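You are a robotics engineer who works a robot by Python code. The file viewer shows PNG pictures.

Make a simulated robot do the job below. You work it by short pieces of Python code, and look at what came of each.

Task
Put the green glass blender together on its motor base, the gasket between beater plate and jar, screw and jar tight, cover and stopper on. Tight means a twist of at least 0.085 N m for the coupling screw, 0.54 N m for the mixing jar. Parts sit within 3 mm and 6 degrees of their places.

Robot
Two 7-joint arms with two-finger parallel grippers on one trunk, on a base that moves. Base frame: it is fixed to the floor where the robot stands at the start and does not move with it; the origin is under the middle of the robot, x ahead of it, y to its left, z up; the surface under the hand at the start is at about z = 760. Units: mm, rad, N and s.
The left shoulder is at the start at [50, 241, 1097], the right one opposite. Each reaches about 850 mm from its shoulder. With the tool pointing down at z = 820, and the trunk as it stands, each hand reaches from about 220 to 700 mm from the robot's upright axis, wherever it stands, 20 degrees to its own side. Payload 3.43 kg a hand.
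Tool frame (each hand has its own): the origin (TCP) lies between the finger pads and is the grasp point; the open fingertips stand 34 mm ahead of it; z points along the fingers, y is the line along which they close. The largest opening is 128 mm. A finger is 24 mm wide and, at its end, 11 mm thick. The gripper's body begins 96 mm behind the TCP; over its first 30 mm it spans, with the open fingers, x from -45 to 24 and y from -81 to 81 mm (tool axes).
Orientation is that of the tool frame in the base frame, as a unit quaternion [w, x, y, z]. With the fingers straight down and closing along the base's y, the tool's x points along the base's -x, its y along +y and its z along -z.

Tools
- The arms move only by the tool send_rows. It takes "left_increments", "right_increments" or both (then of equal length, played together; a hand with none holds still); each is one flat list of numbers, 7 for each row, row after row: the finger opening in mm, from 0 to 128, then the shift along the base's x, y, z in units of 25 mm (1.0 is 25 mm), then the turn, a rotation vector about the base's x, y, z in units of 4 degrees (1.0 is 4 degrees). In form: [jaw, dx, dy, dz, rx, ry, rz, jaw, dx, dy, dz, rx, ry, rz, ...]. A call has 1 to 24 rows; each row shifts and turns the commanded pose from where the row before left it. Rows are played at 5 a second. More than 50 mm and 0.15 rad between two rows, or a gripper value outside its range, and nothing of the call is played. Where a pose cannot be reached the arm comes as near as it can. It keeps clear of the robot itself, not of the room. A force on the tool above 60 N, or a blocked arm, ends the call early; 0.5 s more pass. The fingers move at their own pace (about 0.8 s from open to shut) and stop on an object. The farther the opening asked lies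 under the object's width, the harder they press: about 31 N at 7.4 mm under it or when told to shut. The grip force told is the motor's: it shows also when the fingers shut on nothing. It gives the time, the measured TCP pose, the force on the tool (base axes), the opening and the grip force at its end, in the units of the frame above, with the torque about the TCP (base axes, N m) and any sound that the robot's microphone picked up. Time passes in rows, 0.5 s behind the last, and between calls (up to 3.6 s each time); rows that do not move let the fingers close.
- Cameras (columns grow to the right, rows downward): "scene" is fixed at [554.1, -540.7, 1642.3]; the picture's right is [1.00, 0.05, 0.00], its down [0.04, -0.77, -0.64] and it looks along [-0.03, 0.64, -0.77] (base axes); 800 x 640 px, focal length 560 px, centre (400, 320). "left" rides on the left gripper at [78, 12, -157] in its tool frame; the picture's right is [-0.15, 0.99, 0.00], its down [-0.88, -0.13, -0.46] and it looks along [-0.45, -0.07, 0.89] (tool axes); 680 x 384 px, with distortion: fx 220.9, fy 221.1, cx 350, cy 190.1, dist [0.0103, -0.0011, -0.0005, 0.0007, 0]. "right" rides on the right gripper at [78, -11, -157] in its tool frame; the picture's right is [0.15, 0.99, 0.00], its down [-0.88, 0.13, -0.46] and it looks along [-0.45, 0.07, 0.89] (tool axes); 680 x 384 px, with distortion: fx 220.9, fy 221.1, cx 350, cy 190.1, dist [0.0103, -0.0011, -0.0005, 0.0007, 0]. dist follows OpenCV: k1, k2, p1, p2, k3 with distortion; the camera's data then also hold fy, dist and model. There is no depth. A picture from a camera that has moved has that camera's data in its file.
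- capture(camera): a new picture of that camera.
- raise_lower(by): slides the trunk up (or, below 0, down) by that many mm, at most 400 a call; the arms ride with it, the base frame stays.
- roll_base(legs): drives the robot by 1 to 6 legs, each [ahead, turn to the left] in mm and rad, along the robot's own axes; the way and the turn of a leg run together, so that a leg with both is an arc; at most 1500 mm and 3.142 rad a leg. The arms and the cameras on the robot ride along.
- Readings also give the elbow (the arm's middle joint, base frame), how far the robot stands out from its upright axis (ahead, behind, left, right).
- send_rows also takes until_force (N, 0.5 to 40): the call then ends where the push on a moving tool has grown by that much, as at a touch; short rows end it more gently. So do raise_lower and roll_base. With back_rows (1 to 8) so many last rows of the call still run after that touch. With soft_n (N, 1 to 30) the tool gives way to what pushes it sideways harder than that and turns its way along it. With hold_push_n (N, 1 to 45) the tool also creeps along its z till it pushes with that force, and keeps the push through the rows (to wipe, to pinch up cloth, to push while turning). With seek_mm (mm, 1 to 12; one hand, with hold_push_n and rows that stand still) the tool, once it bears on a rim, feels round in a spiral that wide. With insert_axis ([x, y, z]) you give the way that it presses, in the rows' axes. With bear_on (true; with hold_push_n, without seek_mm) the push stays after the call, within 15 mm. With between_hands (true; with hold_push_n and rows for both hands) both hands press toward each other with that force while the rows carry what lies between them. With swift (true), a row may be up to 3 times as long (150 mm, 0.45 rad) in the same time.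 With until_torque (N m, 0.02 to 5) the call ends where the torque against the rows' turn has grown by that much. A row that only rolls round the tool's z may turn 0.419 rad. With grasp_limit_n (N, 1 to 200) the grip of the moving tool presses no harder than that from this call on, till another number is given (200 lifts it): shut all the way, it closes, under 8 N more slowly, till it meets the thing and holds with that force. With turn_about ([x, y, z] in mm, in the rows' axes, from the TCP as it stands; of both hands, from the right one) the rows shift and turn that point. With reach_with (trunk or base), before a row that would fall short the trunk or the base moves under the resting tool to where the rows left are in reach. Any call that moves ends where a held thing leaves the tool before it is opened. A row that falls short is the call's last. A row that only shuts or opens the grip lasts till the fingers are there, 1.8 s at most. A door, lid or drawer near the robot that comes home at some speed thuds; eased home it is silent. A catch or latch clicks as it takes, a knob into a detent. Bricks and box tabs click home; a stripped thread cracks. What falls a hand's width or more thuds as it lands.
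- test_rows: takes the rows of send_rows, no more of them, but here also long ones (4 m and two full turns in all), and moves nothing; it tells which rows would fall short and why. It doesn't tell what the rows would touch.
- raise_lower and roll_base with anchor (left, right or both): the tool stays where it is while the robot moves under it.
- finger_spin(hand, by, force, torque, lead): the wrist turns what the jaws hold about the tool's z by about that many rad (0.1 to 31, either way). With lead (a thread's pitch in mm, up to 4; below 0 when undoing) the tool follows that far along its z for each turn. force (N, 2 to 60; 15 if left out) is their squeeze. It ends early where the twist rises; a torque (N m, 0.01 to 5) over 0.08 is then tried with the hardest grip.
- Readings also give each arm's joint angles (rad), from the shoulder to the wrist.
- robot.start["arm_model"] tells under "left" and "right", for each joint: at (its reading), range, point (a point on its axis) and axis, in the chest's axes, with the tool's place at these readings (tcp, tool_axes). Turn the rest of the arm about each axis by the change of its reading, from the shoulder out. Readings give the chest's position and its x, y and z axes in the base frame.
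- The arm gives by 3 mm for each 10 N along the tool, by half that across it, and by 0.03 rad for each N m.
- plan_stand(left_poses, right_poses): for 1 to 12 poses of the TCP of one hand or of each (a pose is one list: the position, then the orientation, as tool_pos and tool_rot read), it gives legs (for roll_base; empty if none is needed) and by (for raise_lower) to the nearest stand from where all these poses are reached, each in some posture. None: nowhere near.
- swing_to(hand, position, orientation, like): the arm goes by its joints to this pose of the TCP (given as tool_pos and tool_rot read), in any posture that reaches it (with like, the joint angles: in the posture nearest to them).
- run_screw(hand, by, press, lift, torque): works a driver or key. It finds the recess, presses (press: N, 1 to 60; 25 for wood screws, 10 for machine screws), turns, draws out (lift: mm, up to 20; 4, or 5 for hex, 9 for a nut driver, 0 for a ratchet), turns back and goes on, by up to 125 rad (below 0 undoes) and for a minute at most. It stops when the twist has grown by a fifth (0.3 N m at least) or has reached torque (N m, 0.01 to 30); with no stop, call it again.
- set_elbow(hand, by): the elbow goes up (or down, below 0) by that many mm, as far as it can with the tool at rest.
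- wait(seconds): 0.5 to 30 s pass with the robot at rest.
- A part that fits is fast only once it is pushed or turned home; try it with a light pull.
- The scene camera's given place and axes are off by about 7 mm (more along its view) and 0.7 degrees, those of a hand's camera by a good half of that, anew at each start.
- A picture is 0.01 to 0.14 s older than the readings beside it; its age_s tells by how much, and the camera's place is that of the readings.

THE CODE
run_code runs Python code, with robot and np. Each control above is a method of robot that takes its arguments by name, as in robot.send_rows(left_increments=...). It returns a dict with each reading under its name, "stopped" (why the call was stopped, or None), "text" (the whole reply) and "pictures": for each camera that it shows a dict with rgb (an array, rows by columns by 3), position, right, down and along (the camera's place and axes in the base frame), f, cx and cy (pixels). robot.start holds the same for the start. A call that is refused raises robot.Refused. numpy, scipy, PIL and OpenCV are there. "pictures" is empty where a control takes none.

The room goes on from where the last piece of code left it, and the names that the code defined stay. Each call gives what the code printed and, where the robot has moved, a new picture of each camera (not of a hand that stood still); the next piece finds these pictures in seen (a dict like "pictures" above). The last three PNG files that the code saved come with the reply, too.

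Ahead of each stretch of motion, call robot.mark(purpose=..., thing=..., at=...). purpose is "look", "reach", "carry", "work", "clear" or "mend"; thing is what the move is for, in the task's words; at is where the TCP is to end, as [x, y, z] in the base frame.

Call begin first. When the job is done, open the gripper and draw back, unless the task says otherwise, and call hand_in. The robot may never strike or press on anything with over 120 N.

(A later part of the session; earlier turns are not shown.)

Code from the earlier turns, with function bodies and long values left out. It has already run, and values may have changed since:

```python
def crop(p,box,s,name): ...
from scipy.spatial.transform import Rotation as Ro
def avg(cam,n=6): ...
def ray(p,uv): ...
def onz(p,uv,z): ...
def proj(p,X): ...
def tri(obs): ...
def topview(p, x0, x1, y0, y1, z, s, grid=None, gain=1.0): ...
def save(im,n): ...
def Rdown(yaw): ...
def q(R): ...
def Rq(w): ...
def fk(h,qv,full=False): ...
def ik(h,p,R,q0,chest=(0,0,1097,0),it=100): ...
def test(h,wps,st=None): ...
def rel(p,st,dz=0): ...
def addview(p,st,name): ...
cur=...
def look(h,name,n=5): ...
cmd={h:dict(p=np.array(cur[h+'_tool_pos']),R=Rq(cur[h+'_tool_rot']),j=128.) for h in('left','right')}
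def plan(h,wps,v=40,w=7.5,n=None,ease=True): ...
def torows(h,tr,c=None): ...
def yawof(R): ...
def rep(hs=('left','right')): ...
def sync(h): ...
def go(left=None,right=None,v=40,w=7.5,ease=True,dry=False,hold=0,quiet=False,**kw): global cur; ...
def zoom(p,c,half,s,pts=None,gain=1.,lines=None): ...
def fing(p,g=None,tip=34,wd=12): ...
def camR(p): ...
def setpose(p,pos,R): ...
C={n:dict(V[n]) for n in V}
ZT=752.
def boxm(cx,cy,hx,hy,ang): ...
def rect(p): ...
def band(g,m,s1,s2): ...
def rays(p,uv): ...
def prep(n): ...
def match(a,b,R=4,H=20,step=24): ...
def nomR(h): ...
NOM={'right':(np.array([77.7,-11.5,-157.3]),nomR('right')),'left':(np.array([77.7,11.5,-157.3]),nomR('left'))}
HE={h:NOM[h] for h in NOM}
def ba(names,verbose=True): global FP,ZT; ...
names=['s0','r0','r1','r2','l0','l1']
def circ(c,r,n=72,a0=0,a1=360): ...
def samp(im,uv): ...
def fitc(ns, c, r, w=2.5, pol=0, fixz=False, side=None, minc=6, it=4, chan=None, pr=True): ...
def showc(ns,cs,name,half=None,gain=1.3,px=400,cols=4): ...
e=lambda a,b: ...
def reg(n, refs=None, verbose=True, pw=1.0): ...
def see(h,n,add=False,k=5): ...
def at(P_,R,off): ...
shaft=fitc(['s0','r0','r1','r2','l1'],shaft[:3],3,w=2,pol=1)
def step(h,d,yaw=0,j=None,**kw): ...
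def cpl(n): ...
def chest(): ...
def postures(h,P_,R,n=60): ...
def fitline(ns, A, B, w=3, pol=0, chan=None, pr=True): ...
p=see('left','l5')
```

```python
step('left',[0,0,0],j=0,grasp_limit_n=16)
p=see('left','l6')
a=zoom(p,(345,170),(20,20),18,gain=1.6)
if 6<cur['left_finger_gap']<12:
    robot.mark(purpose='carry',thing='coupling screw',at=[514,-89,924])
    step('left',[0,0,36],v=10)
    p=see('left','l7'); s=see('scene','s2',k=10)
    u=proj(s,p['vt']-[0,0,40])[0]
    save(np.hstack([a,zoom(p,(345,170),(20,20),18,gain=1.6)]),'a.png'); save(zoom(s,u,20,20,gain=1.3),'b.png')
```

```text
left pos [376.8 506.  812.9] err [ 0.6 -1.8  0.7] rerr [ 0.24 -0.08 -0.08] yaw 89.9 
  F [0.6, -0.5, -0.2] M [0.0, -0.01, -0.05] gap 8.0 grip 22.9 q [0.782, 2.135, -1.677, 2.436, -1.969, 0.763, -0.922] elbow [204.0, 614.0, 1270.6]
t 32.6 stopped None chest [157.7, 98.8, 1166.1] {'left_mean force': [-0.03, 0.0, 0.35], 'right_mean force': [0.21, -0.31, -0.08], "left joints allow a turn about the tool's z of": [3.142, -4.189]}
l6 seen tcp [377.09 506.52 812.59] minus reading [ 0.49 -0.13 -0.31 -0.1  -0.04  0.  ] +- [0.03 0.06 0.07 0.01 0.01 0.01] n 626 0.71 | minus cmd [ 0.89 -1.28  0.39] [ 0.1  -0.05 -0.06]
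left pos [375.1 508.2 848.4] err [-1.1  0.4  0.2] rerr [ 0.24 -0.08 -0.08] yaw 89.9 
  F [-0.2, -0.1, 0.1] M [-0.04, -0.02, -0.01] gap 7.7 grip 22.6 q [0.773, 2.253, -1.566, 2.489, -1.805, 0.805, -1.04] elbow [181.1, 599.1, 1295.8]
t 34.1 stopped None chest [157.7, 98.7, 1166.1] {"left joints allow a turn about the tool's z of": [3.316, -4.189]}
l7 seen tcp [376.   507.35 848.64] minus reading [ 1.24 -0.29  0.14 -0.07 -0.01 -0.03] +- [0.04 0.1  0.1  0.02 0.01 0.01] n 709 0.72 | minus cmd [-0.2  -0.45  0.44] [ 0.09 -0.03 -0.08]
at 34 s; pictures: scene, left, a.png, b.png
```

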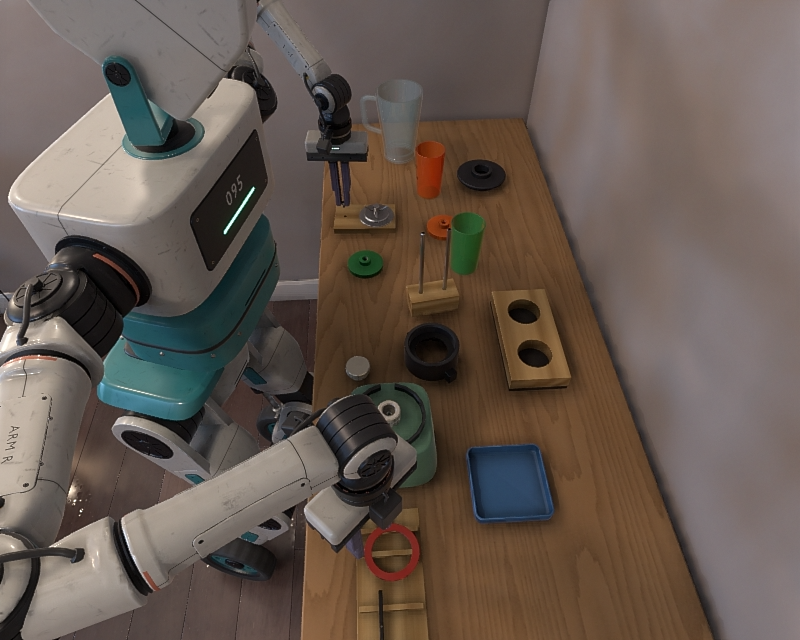

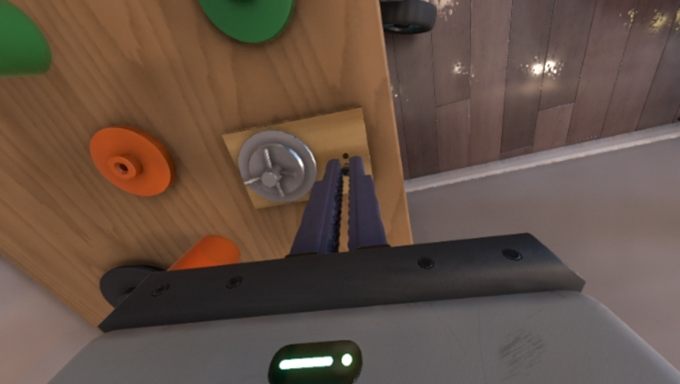

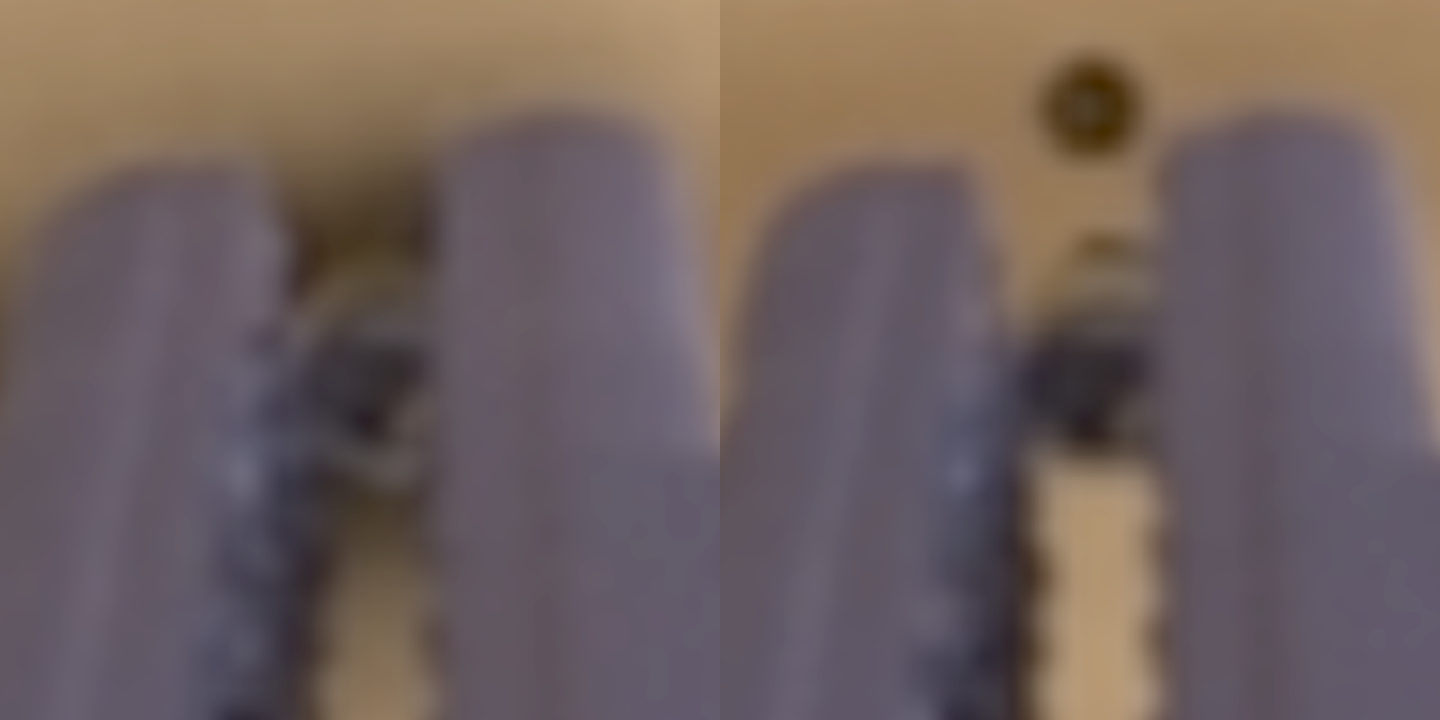

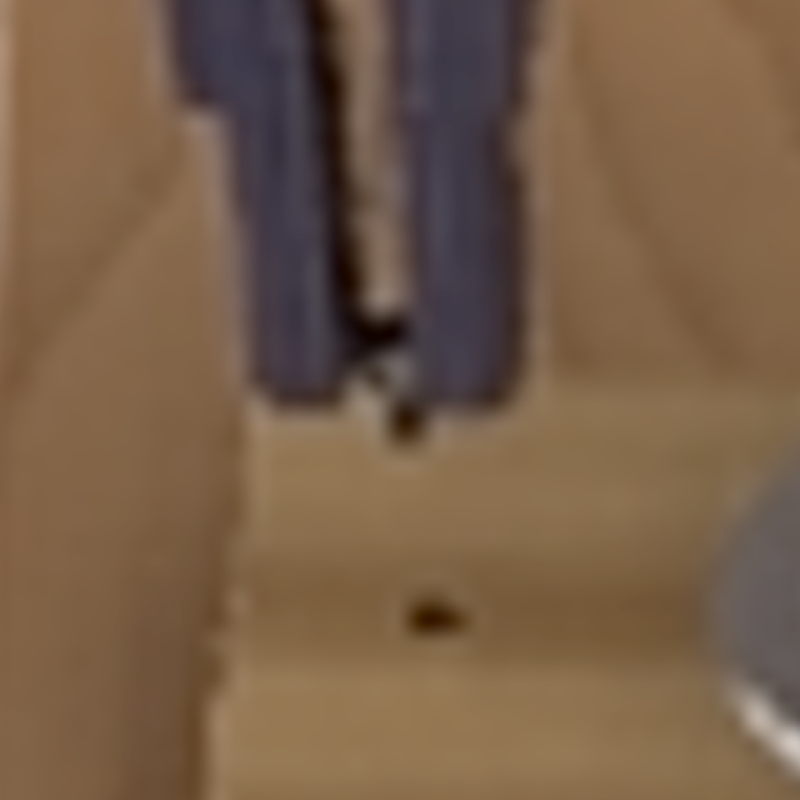

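```python
d=C['r10']['position']-shaft[:3]; ya=np.degrees(np.arctan2(d[1],d[0]))%360; print(ya)
shaft=fitc(['s0','r0','r1','r2','l1'],shaft[:3],3,w=2,pol=1)
Wc=[([445,490,905],Rdown(102)),([510,390,1000],Rdown(125)),([505,240,1025],Rdown(155)),([510,-20,990],Rdown(215)),([514,-85,968],Rdown(ya-6)),([shaft[0],shaft[1],945],Rdown(ya))]
if go(left=Wc,dry=True):
    go(left=Wc)
    p=see('left','l8',True,k=10); r=see('right','r11',k=10); s=see('scene','s3',k=10)
    X=p['vt']-[0,0,45]
    save(np.hstack([zoom(p,(345,166),25,16,gain=1.6),zoom(r,proj(r,X)[0],40,10,gain=1.6)]),'a.png')
```

```text
243.65783843893075
[514.23 -88.62 874.41   2.7 ] [(72, 0.07), (72, 0.1), (72, 0.11), (72, 0.24), (72, 0.15)]
24 rows: every row is in reach
left pos [514.6 -88.8 944.1] err [ 0.37 -0.18 -0.9 ] rerr [-0.12  0.19 -0.16] yaw -116.5 
  F [0.2, -0.4, 1.0] M [0.0, -0.03, -0.05] gap 7.7 grip 22.4 q [1.588, -0.11, -1.553, 1.424, -1.553, 1.587, 2.843] elbow [543.0, 210.6, 1177.8]
t 39.4 stopped None chest [158.8, 99.1, 1169.1] {"left joints allow a turn about the tool's z of": [5.76, -0.175]}
l8 seen tcp [514.18 -87.98 944.52] minus reading [ 0.26  1.04  0.41 -0.02 -0.02  0.04] +- [0.08 0.15 0.09 0.03 0.02 0.01] n 499 0.6 | minus cmd [-0.06  0.64 -0.48] [-0.12  0.16 -0.05]
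r11 seen tcp [ 499.14 -289.73  944.43] minus reading [-0.    0.08  0.01  0.08  0.05 -0.03] +- [0.04 0.07 0.07 0.01 0.01 0.01] n 660 0.54 | minus cmd [ 0.04  0.2  -0.06] [-0.17 -0.01 -0.01]
at 39 s; pictures: scene, left, a.png
```

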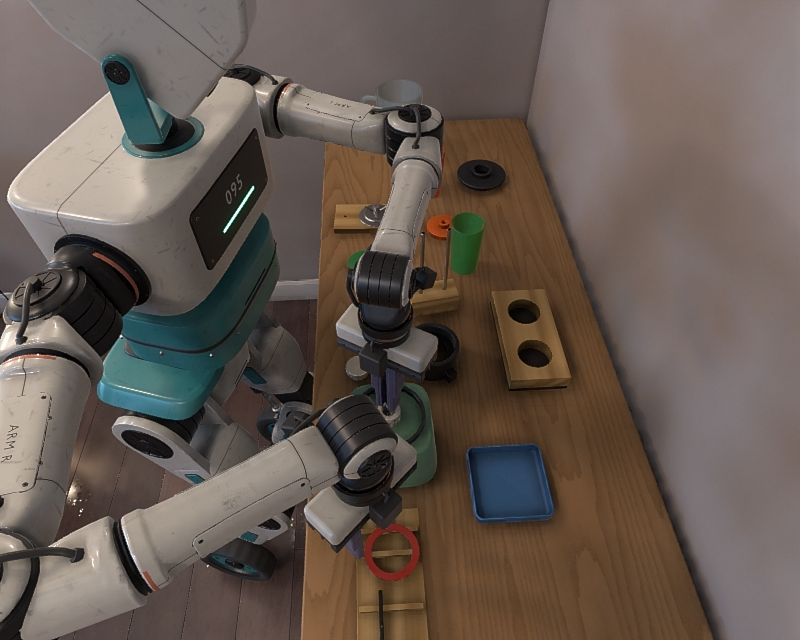

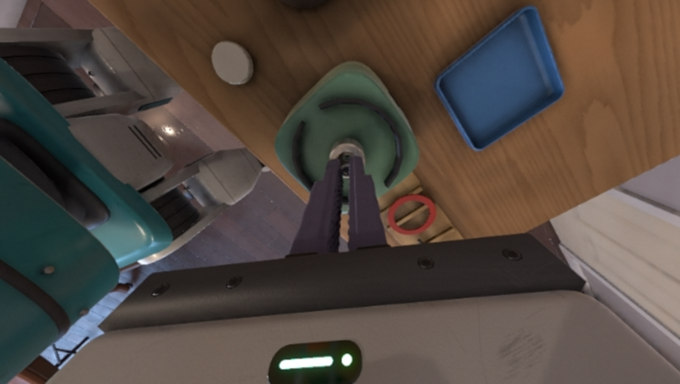

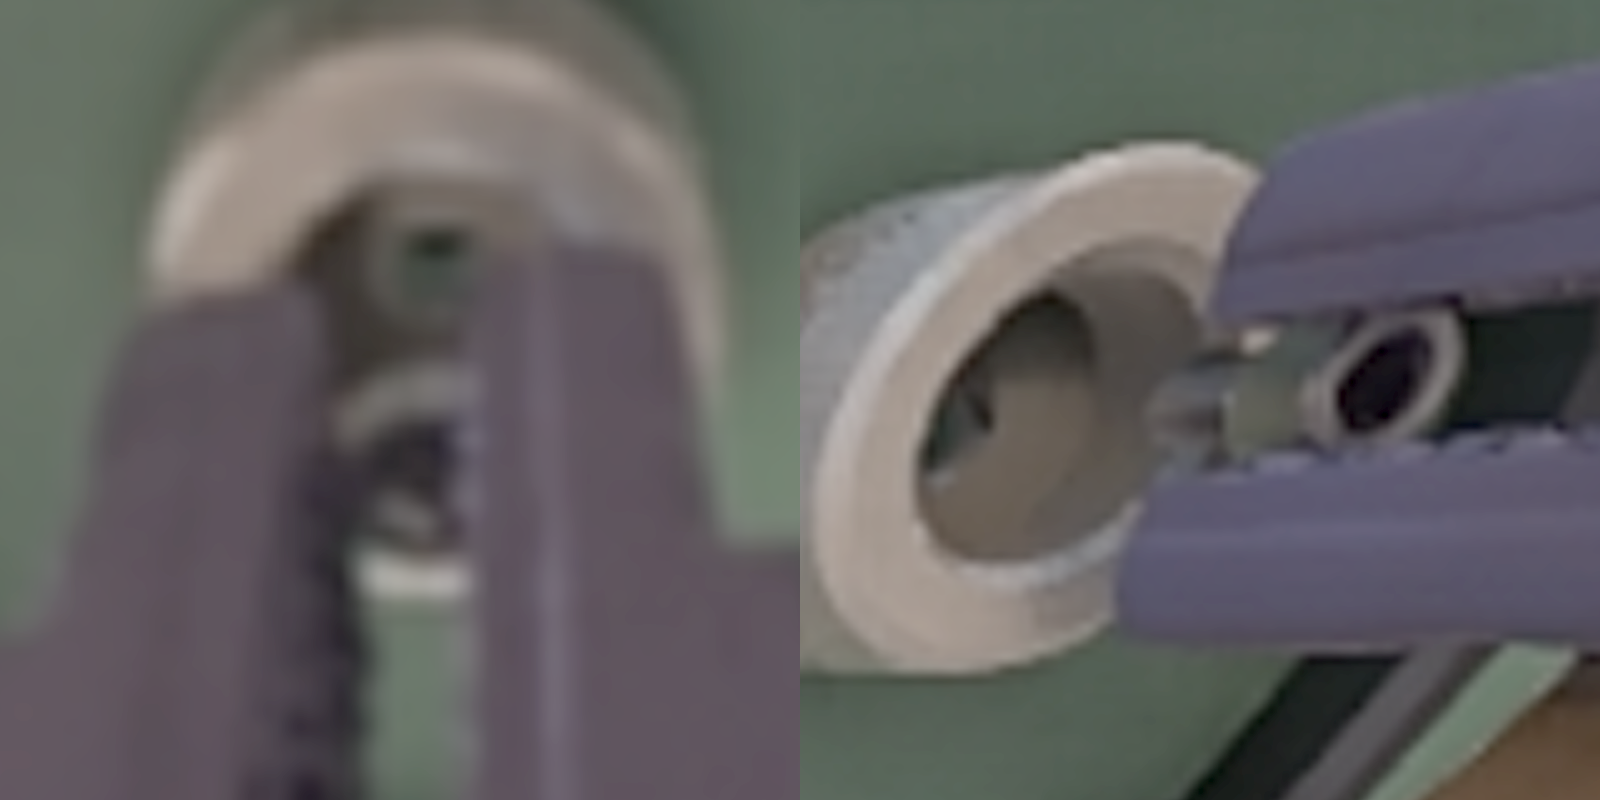

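```python
names.append('l8'); ba(names,verbose=False)
for n in names: prep(n)
print(ZT,[ (HE[h][0]-NOM[h][0]) for h in HE])
shaft=fitc(['s0','r0','r1','r2','l1'],shaft[:3],3,w=2,pol=1)
p=reg('l8'); r=reg('r11'); p7=reg('l7')
ct=fitc(['r11'],[514.2,-88.6,888.3],10.5,pol=1,fixz=True); fitc(['r11'],[514.2,-88.6,888.3],17.5,pol=-1,fixz=True); fitc(['l8'],[514.2,-88.6,888.3],17.5,pol=-1,fixz=True)
X=p['vt']+p['vr'].apply([-.6,0,29.6])
hs=fitc(['r11','l8'],X,2.8,pol=1,w=1.5,minc=3); print(p['vr'].inv().apply(hs[:3]-p['vt']))
def scr_lines(cam,pl,top,L=10,tilt=0):
    out=[]
    for dz,rr in[(0,4.25),(5,4.25),(5+L,2.4)]:
        X=Ro.from_euler('y',tilt,degrees=True).apply(circ([0,0,dz],rr))+top; out.append(proj(cam,pl['vt']+pl['vr'].apply(X)))
    return out
top=p['vr'].inv().apply(hs[:3]-p['vt']); u=proj(r,hs[:3]-[0,0,8])[0]
save(np.vstack([np.hstack([zoom(c,uu,hh,280/hh,gain=1.7,lines=scr_lines(c,pl,top) if k else None)[:560,:560] for c,pl,uu,hh in[(p,p,(346,168),10),(p7,p7,(346,168),10),(r,p,u,20)]]) for k in(0,1)]),'a.png')
```

```text
760.7851366591287 [array([-1.06,  3.73,  0.29]), array([-3.12,  2.79,  3.34])]
[514.02 -88.7  874.94   2.69] [(72, 0.07), (72, 0.09), (72, 0.1), (72, 0.24), (72, 0.19)]
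l8 seen tcp [513.86 -88.37 944.59] minus reading [-0.06  0.66  0.47 -0.02 -0.01  0.02] +- [0.08 0.14 0.09 0.03 0.02 0.01] n 502 0.58 | minus cmd [-0.38  0.25 -0.41] [-0.13  0.17 -0.07]
r11 seen tcp [ 499.13 -289.84  944.46] minus reading [-0.02 -0.04  0.04  0.08  0.05 -0.03] +- [0.04 0.06 0.07 0.01 0.01 0.01] n 693 0.54 | minus cmd [ 0.02  0.08 -0.03] [-0.17 -0.01 -0.01]
l7 seen tcp [375.8  507.51 848.73] minus reading [ 1.05 -0.13  0.24 -0.06 -0.01 -0.06] +- [0.04 0.1  0.1  0.02 0.01 0.01] n 708 0.71 | minus cmd [-138.43  596.13  -96.27] [   0.08    0.12 -153.76]
[513.96 -88.64 888.3   10.46] [(68, 0.12)]
[514.09 -88.56 888.3   18.1 ] [(57, 0.13)]
[513.95 -88.61 888.3   18.34] [(48, 0.1)]
[513.93 -88.46 914.57   3.12] [(72, 0.13), (61, 1.2)]
[ 0.05  0.16 30.01]
at 39 s; pictures: a.png
```

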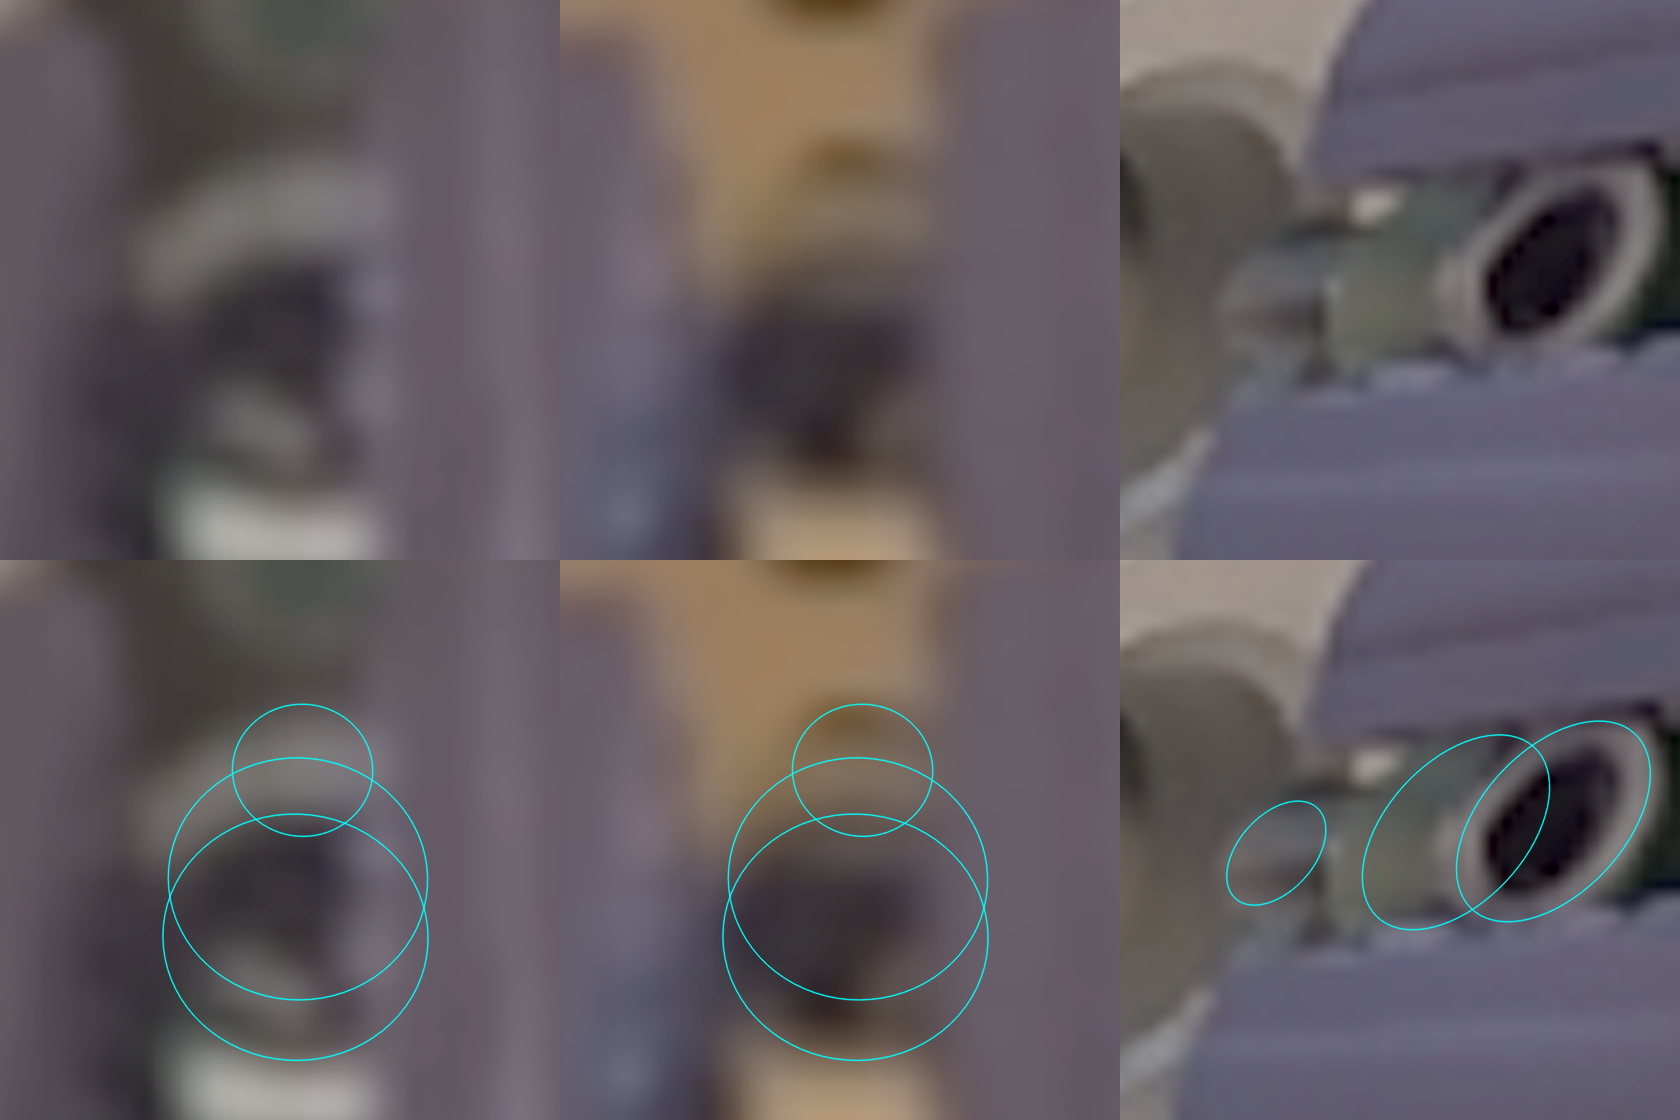

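```python
top=np.array([.05,.1,30.])
def scrpos(n):
    p=see('left','l'+n); r=see('right','r'+n+'b')
    X=p['vt']+p['vr'].apply(top); tip=p['vt']+p['vr'].apply(top+[.1,0,15.2])
    ct=fitc([r],[514,-88.65,888.7],18,pol=-1,fixz=True,pr=False); cl=fitc([p],[514,-88.65,888.7],18,pol=-1,fixz=True,pr=False)
    hs=fitc([r],X,3,pol=1,w=1.5,minc=3,fixz=True,pr=False)
    print('tip - shaft',tip-shaft[:3],'head by right cam',hs[:3]-shaft[:3],'coupling r',ct[:2]-shaft[:2],'l',cl[:2]-shaft[:2])
    save(np.hstack([zoom(p,(345,166),25,16,gain=1.6),zoom(r,proj(r,[514,-88.6,888])[0],40,10,gain=1.6)]),'a.png')
go(left=[(cmd['left']['p']+[.1,-.1,-20.5],)],v=6,hold=3)
scrpos('9')
```

```text
left pos [515.1 -90.2 924.2] err [ 0.77 -1.48 -0.3 ] rerr [-0.18  0.29 -0.32] yaw -116.7 
  F [1.0, 0.2, 0.1] M [-0.03, -0.02, -0.02] gap 7.7 grip 22.5 q [1.557, -0.112, -1.581, 1.419, -1.58, 1.557, 2.838] elbow [546.0, 211.2, 1166.0]
t 41.2 stopped None chest [158.8, 99.2, 1169.1] {'left_mean force': [-0.06, -0.02, -0.09], 'right_mean force': [-0.32, 0.07, -0.08], "left joints allow a turn about the tool's z of": [5.76, -0.175]}
l9 seen tcp [514.78 -89.34 925.36] minus reading [-0.19  1.07  0.33 -0.02 -0.06  0.07] +- [0.04 0.08 0.05 0.02 0.01 0.01] n 806 0.64 | minus cmd [ 0.45 -0.62  0.86] [-0.22  0.15 -0.17]
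r9b seen tcp [ 499.12 -289.78  944.53] minus reading [-0.03 -0.02  0.06  0.08  0.05 -0.03] +- [0.04 0.07 0.07 0.01 0.01 0.01] n 683 0.52 | minus cmd [0.01 0.14 0.04] [-0.18 -0.   -0.02]
tip - shaft [ 0.8  -0.72  5.22] head by right cam [ 0.64 -0.82 20.42] coupling r [ 0.04 -0.12] l [0.18 0.12]
at 41 s; pictures: scene, left, a.png
```

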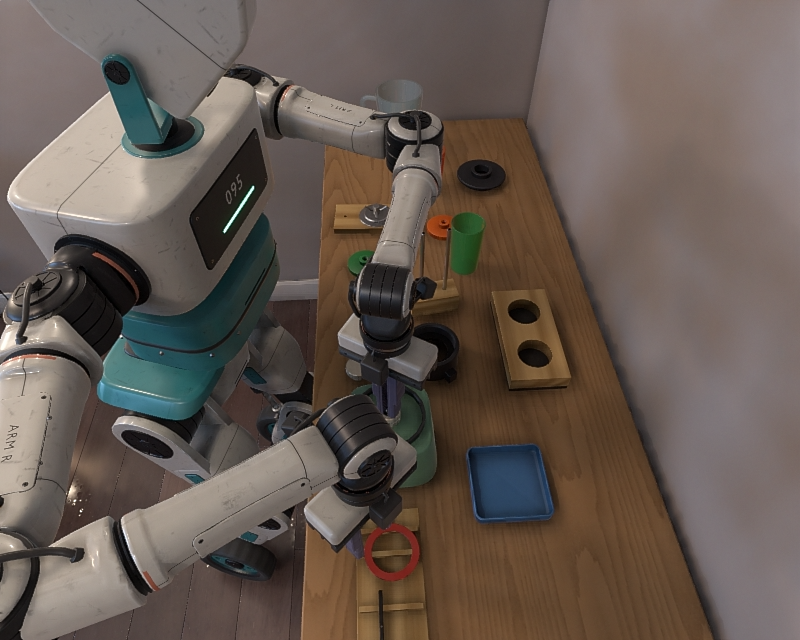

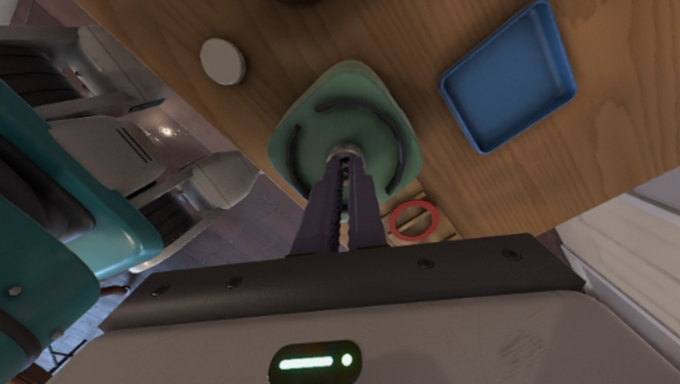

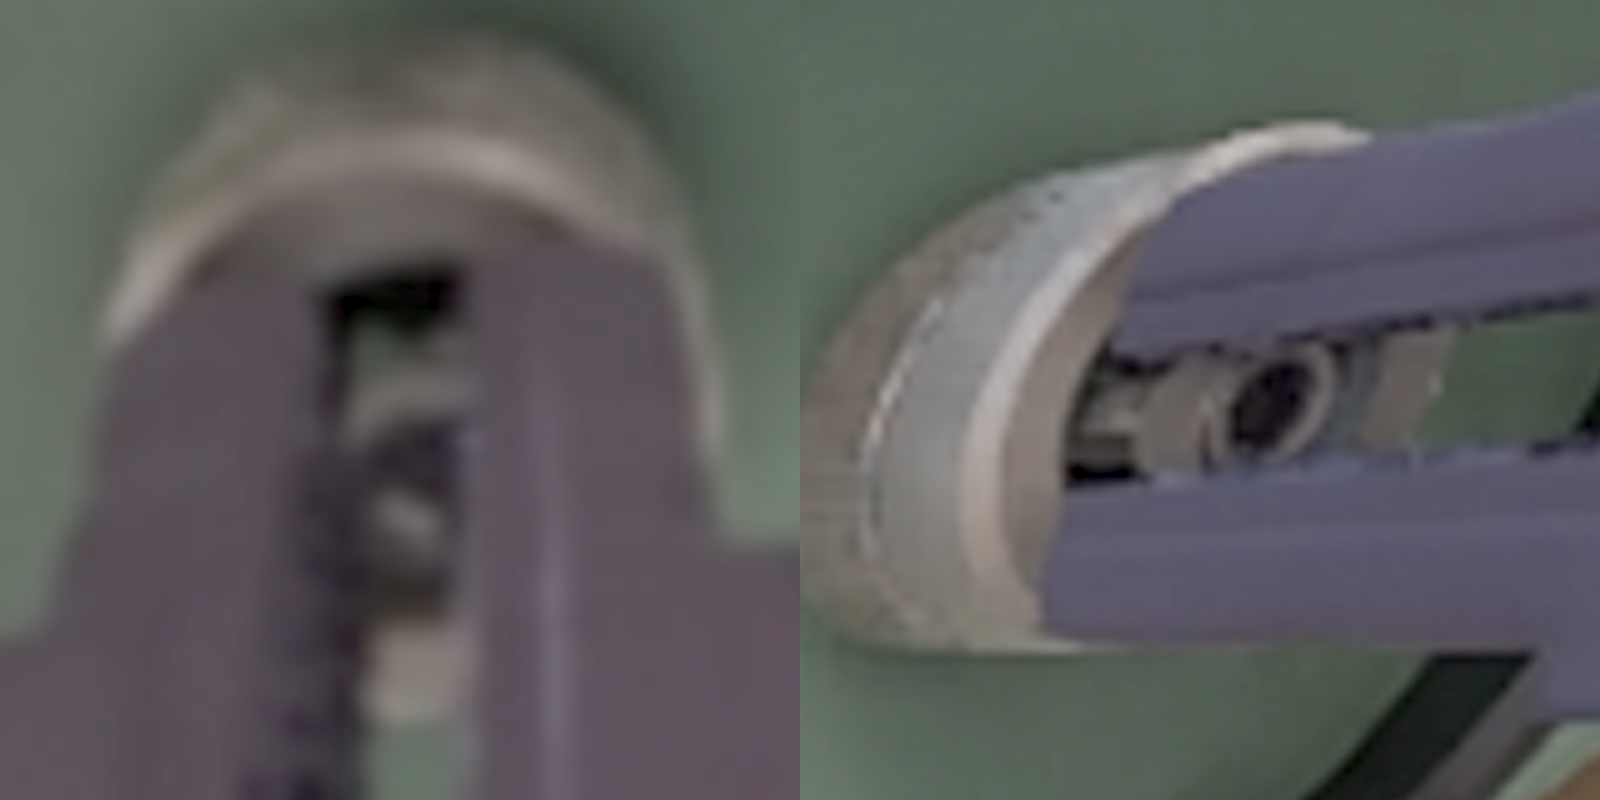

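```python
step('left',[-.65,.7,-2.2],hold=3)
scrpos('10')
```

```text
left pos [514.8 -89.5 923.5] err [ 1.12 -1.48  1.2 ] rerr [-0.18  0.29 -0.32] yaw -116.7 
  F [0.1, -0.9, 0.4] M [-0.02, -0.02, -0.01] gap 7.7 grip 22.7 q [1.553, -0.112, -1.585, 1.419, -1.583, 1.553, 2.838] elbow [545.7, 209.8, 1162.5]
t 42.1 stopped None chest [158.8, 99.2, 1169.1] {'left_mean force': [0.05, -0.04, 0.3], 'right_mean force': [-0.25, 0.17, 0.07], "left joints allow a turn about the tool's z of": [5.76, -0.175]}
l10 seen tcp [514.83 -89.23 923.34] minus reading [-0.56  0.88  0.05 -0.03 -0.09  0.05] +- [0.04 0.08 0.05 0.02 0.01 0.01] n 798 0.67 | minus cmd [ 1.14 -1.21  1.04] [-0.23  0.15 -0.17]
r10b seen tcp [ 499.12 -289.74  944.51] minus reading [-0.03  0.01  0.04  0.07  0.05 -0.04] +- [0.04 0.07 0.07 0.01 0.01 0.01] n 685 0.54 | minus cmd [0.01 0.18 0.02] [-0.18 -0.01 -0.02]
tip - shaft [ 0.85 -0.63  3.2 ] head by right cam [ 0.83 -0.82 18.41] coupling r [ 0.01 -0.1 ] l [0.07 0.15]
at 42 s; pictures: scene, a.png
```

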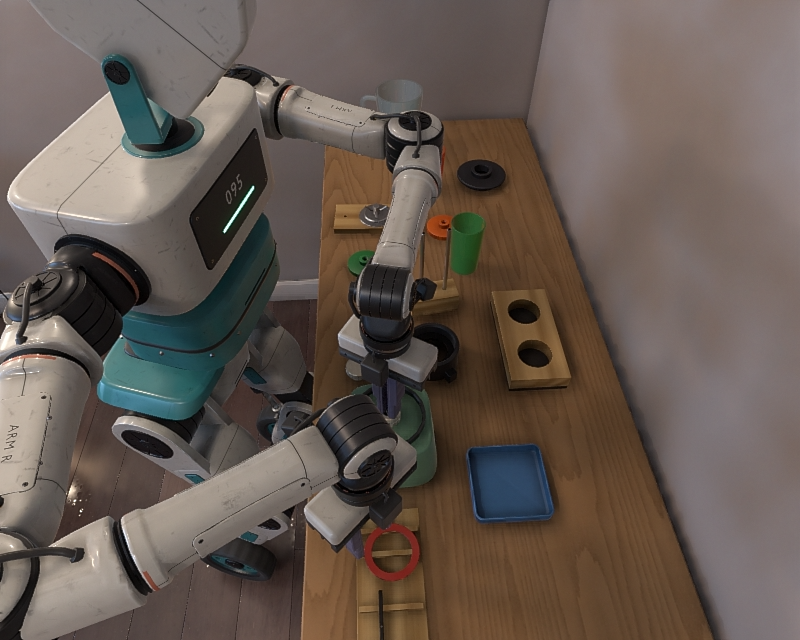

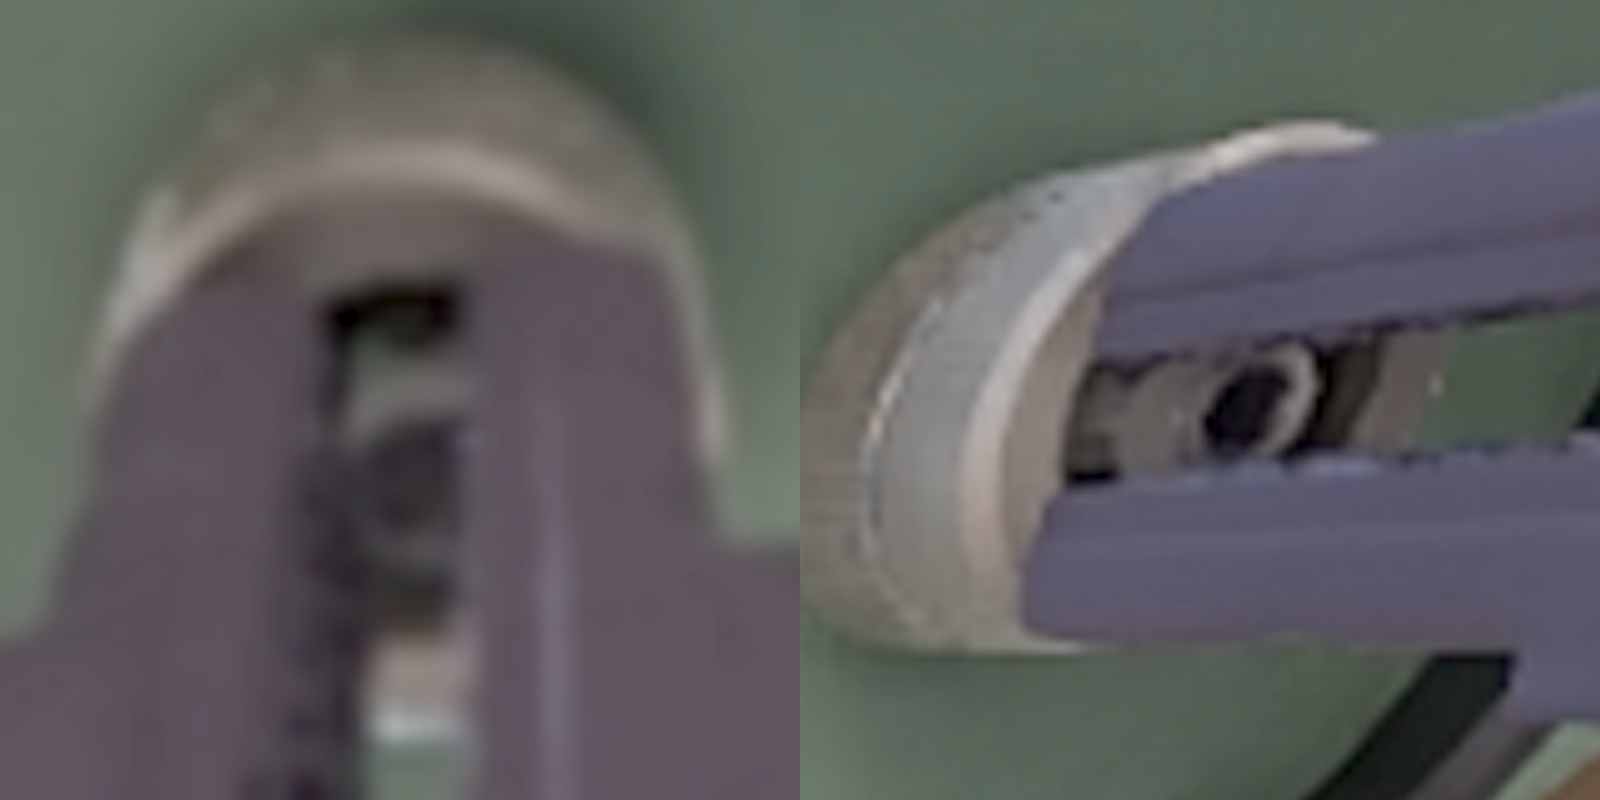

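```python
step('left',[-.8,.55,-.1],hold=3,quiet=True); print(cur['left_joint angles'],cur['left_mean force'])
scrpos('11')
```

```text
[1.553, -0.108, -1.585, 1.426, -1.583, 1.553, 2.843] [-0.22, -0.02, -0.1]
l11 seen tcp [513.78 -88.24 923.32] minus reading [-0.5  -0.41  0.22 -0.01 -0.05  0.07] +- [0.04 0.08 0.05 0.02 0.01 0.01] n 792 0.61 | minus cmd [ 0.89 -0.78  1.12] [-0.24  0.14 -0.17]
r11b seen tcp [ 499.1  -289.75  944.53] minus reading [-0.04  0.01  0.05  0.07  0.05 -0.04] +- [0.04 0.07 0.07 0.01 0.01 0.01] n 694 0.54 | minus cmd [-0.    0.17  0.03] [-0.18 -0.01 -0.02]
tip - shaft [-0.2   0.36  3.18] head by right cam [-0.28  0.24 18.38] coupling r [0.02 0.12] l [0.   0.36]
at 43 s; pictures: scene, a.png
```

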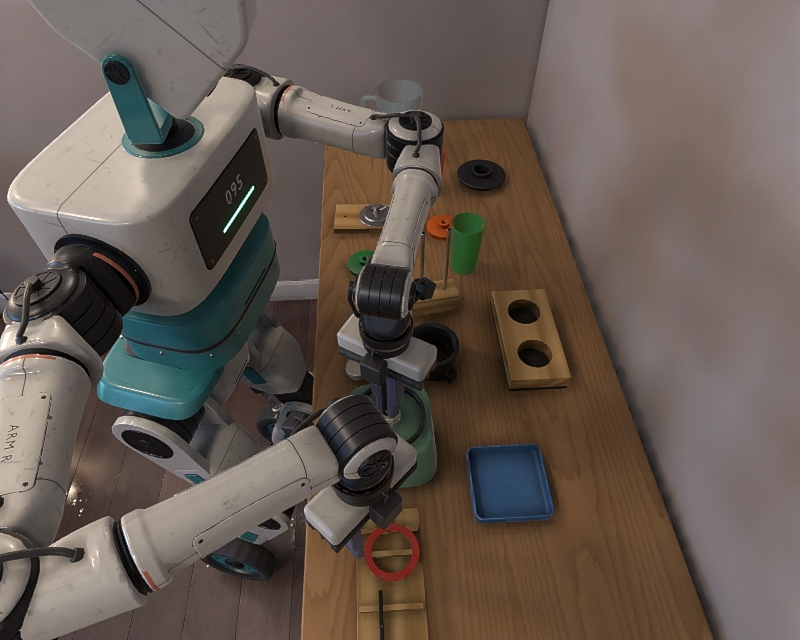

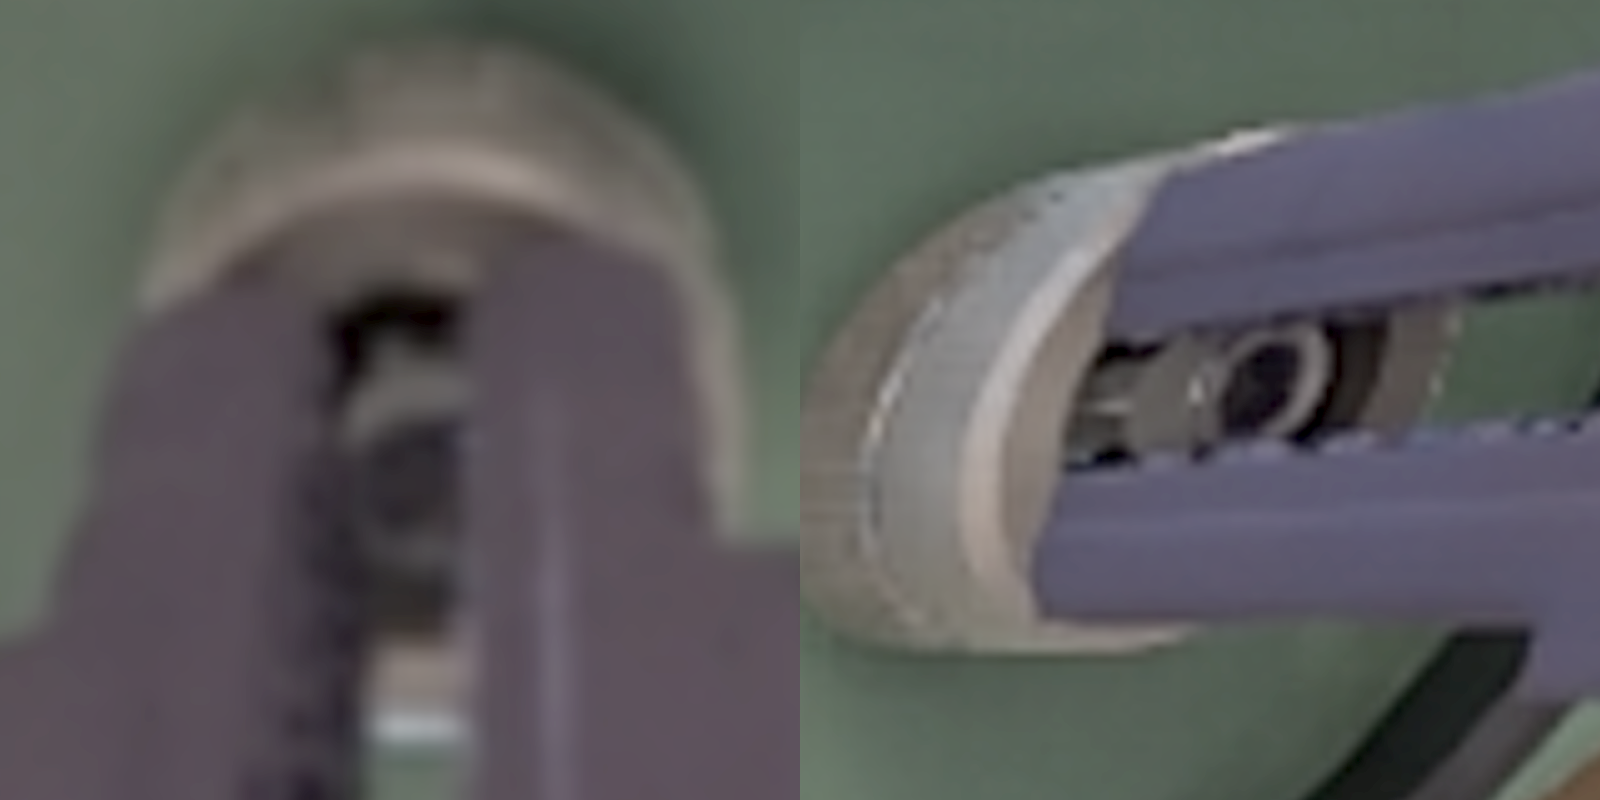

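```python
robot.mark(purpose='clear',thing='coupling screw',at=[514,-89,923])
step('left',[0,0,0],j=16,hold=1)
scrpos('12')
```

```text
left pos [514.9 -87.6 923. ] err [ 2.02 -0.13  0.8 ] rerr [-0.18  0.29 -0.32] yaw -116.7 
  F [-0.9, 0.9, -0.6] M [0.02, 0.01, 0.01] gap 16.0 grip 0.0 q [1.553, -0.108, -1.585, 1.426, -1.583, 1.553, 2.843] elbow [544.1, 211.0, 1164.8]
t 43.8 stopped None chest [158.8, 99.2, 1169.1] {'left_mean force': [-0.2, 0.14, 0.12], 'right_mean force': [0.04, -0.14, -0.1], "left joints allow a turn about the tool's z of": [5.76, -0.175]}
l12 seen tcp [513.83 -88.22 923.33] minus reading [-0.45 -0.4   0.24 -0.01 -0.05  0.07] +- [0.04 0.08 0.05 0.02 0.01 0.01] n 785 0.61 | minus cmd [ 0.95 -0.76  1.13] [-0.24  0.15 -0.16]
r12b seen tcp [ 499.11 -289.79  944.51] minus reading [-0.04 -0.04  0.04  0.08  0.05 -0.03] +- [0.04 0.07 0.07 0.01 0.01 0.01] n 673 0.54 | minus cmd [0.01 0.13 0.02] [-0.17 -0.01 -0.01]
tip - shaft [-0.15  0.38  3.2 ] head by right cam [ 0.09 -1.03 18.4 ] coupling r [ 0.65 -0.4 ] l [-0.18  0.53]
at 44 s; pictures: scene, left, a.png
```

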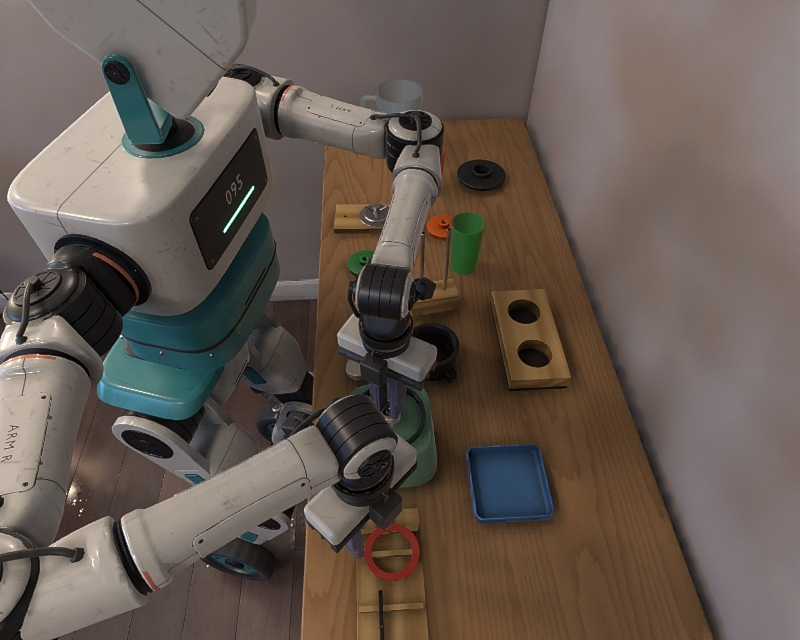

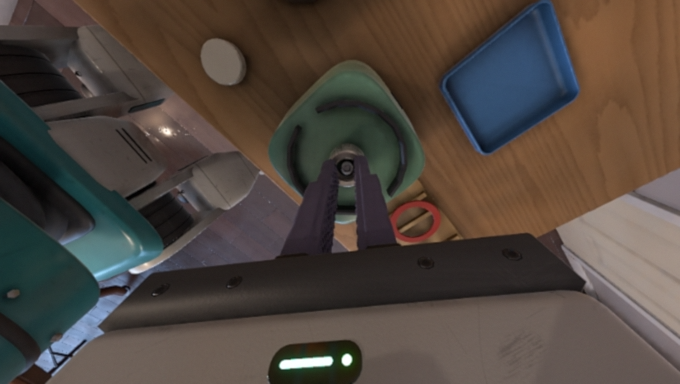

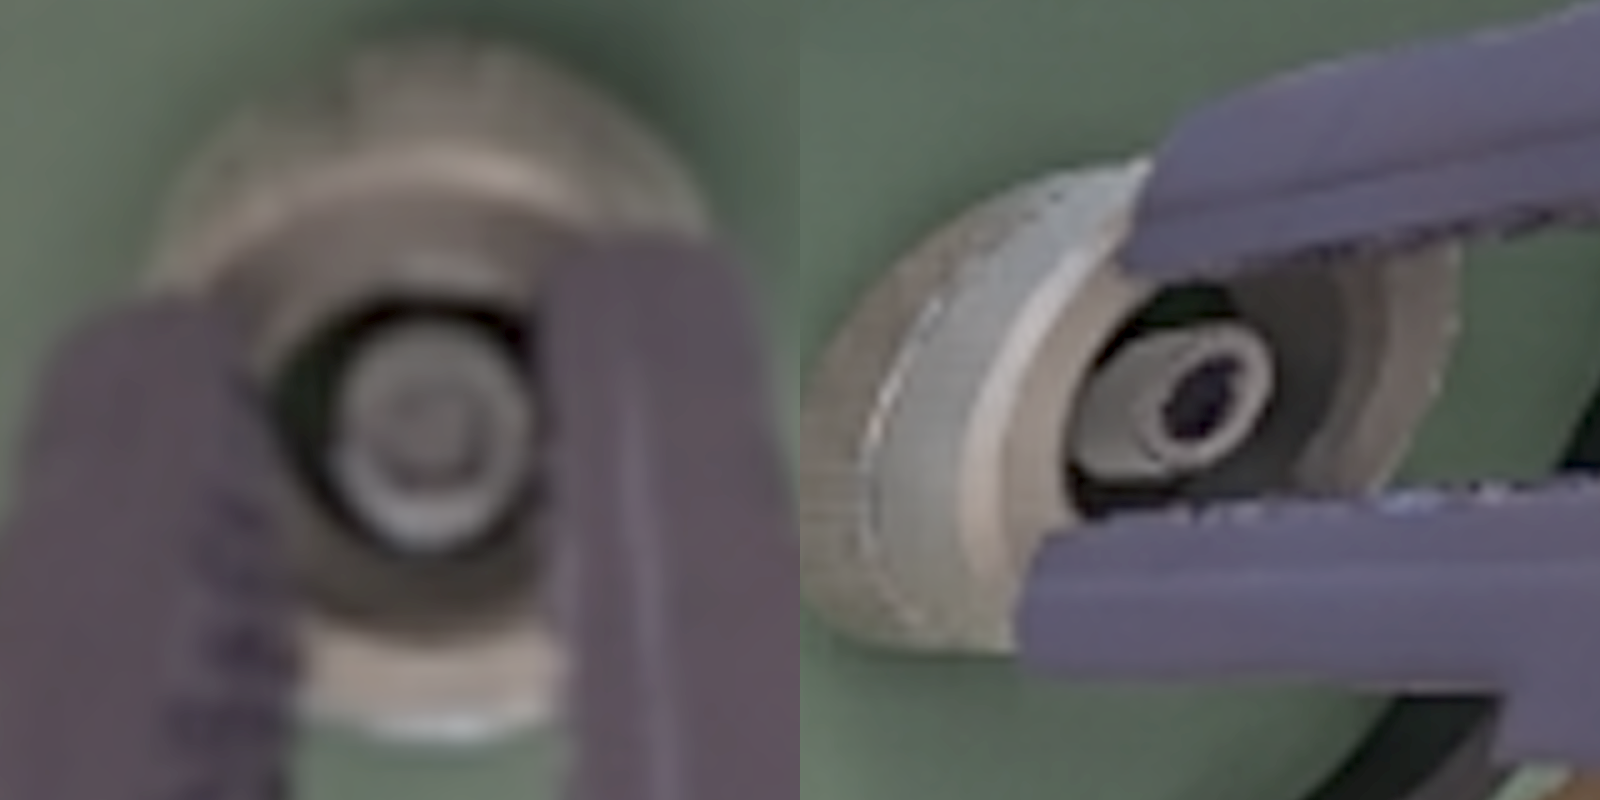

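```python
r=C['r12b'];p=C['l12']; u0=proj(r,[514,-88.6,888])[0]
X,e=tri([(p,(320+430/16,141+450/16)),(r,u0-40+np.array([400,400])/10)]); print(X,e)
head=fitc(['r12b','l12'],X,5,pol=-1,w=1.5,side='far'); fitc(['r12b'],head[:3],3,pol=1,w=1.5,fixz=True)
ka,kb=fitline(['r0','r1','r2','r5','r8'],[509.5,-330,775],[517,-405,775],pol=-1,w=2.5)
kc,kd=fitline(['r0','r1','r2','r5','r8'],[514.5,-330,775],[522,-405,775],pol=1,w=2.5)
def Rzx(z,x):
    z=np.array(z,float);z/=np.linalg.norm(z);x=np.array(x,float);x-=z*(x@z);x/=np.linalg.norm(x);return Ro.from_matrix(np.c_[x,np.cross(z,x),z])
def hand_over(K,az,el):
    # K: point of the key held by the right hand; tip direction by azimuth and downward slope
    a,e=np.radians([az,el]); t=np.array([np.cos(a)*np.cos(e),np.sin(a)*np.cos(e),-np.sin(e)]); zr=np.array([-np.cos(a)*np.sin(e),-np.sin(a)*np.sin(e),-np.cos(e)])
    RR=Rzx(zr,t); RL=Rzx(t,[-np.sin(a),np.cos(a),0])
    return np.array(K)-28*zr,RR,np.array(K)-t*56,RL,t
ch=chest()
for K,az,el in[([520,-60,1020],-95,45),([520,-60,1020],-95,30),([520,-60,1020],-95,60),([540,0,1030],-100,45),([520,-90,1020],-110,45),([520,-90,1020],-130,60),([520,-90,1020],-70,45)]:
    PR,RR,PL,RL,t=hand_over(K,az,el)
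    qr=np.array(cur['right_joint angles']);qr[6]=2
    a=ik('right',PR,RR,qr,ch);b=ik('left',PL,RL,cur['left_joint angles'],ch); print(K,az,el,a[0],round(a[1],3),b[0],round(b[1],3))
```

```text
[514.1  -88.44 887.77] [array([-0.,  0.]), array([-0.,  0.])]
[513.91 -88.76 888.27   4.98] [(37, 0.13), (38, 0.1)]
[514.08 -88.5  888.27   3.07] [(72, 0.11)]
[ 508.71 -330.08  776.49] [ 516.21 -405.08  776.49] [(30, 0.09), (30, 0.07), (29, 0.02), (30, -0.11), (26, 0.08)]
[ 514.46 -330.    775.93] [ 521.5  -405.05  775.93] [(30, -0.07), (30, 0.21), (30, -0.01), (30, 0.01), (30, -0.29)]
[520, -60, 1020] -95 45 [ 1.69  1.06 -1.58  2.01 -0.91  1.06  2.27] 0.0 [ 1.5   0.63 -1.3   2.1  -1.5   1.01  1.58] 0.0
[520, -60, 1020] -95 30 [ 1.81  0.91 -1.58  2.01 -1.07  1.23  2.53] 0.0 [ 1.43  0.82 -1.43  2.19 -1.47  0.62  1.39] 0.0
[520, -60, 1020] -95 60 [ 1.53  1.16 -1.58  1.98 -0.66  0.95  1.94] 0.0 [ 1.61  0.41 -1.27  1.93 -1.47  1.33  1.65] 0.0
[540, 0, 1030] -100 45 [ 1.71  0.9  -1.58  2.04 -1.05  0.93  2.56] 0.0 [ 1.46  0.8  -1.21  2.06 -1.27  1.1   1.25] 0.0
[520, -90, 1020] -110 45 [ 1.72  1.23 -1.61  2.17 -1.05  0.95  2.53] 0.0 [ 1.44  0.47 -1.23  1.82 -1.32  1.15  1.16] 0.0
[520, -90, 1020] -130 60 [ 1.64  1.49 -1.71  2.45 -1.42  0.48  2.9 ] 0.0 [ 1.55  0.18 -1.21  1.46 -1.27  1.55  0.83] 0.0
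[520, -90, 1020] -70 45 [ 1.67  0.88 -1.59  1.66 -0.74  1.45  1.77] 0.0 [ 1.67  0.45 -1.44  2.25 -1.99  1.12  2.48] 0.0
at 44 s; pictures: none, as the robot has not moved
```

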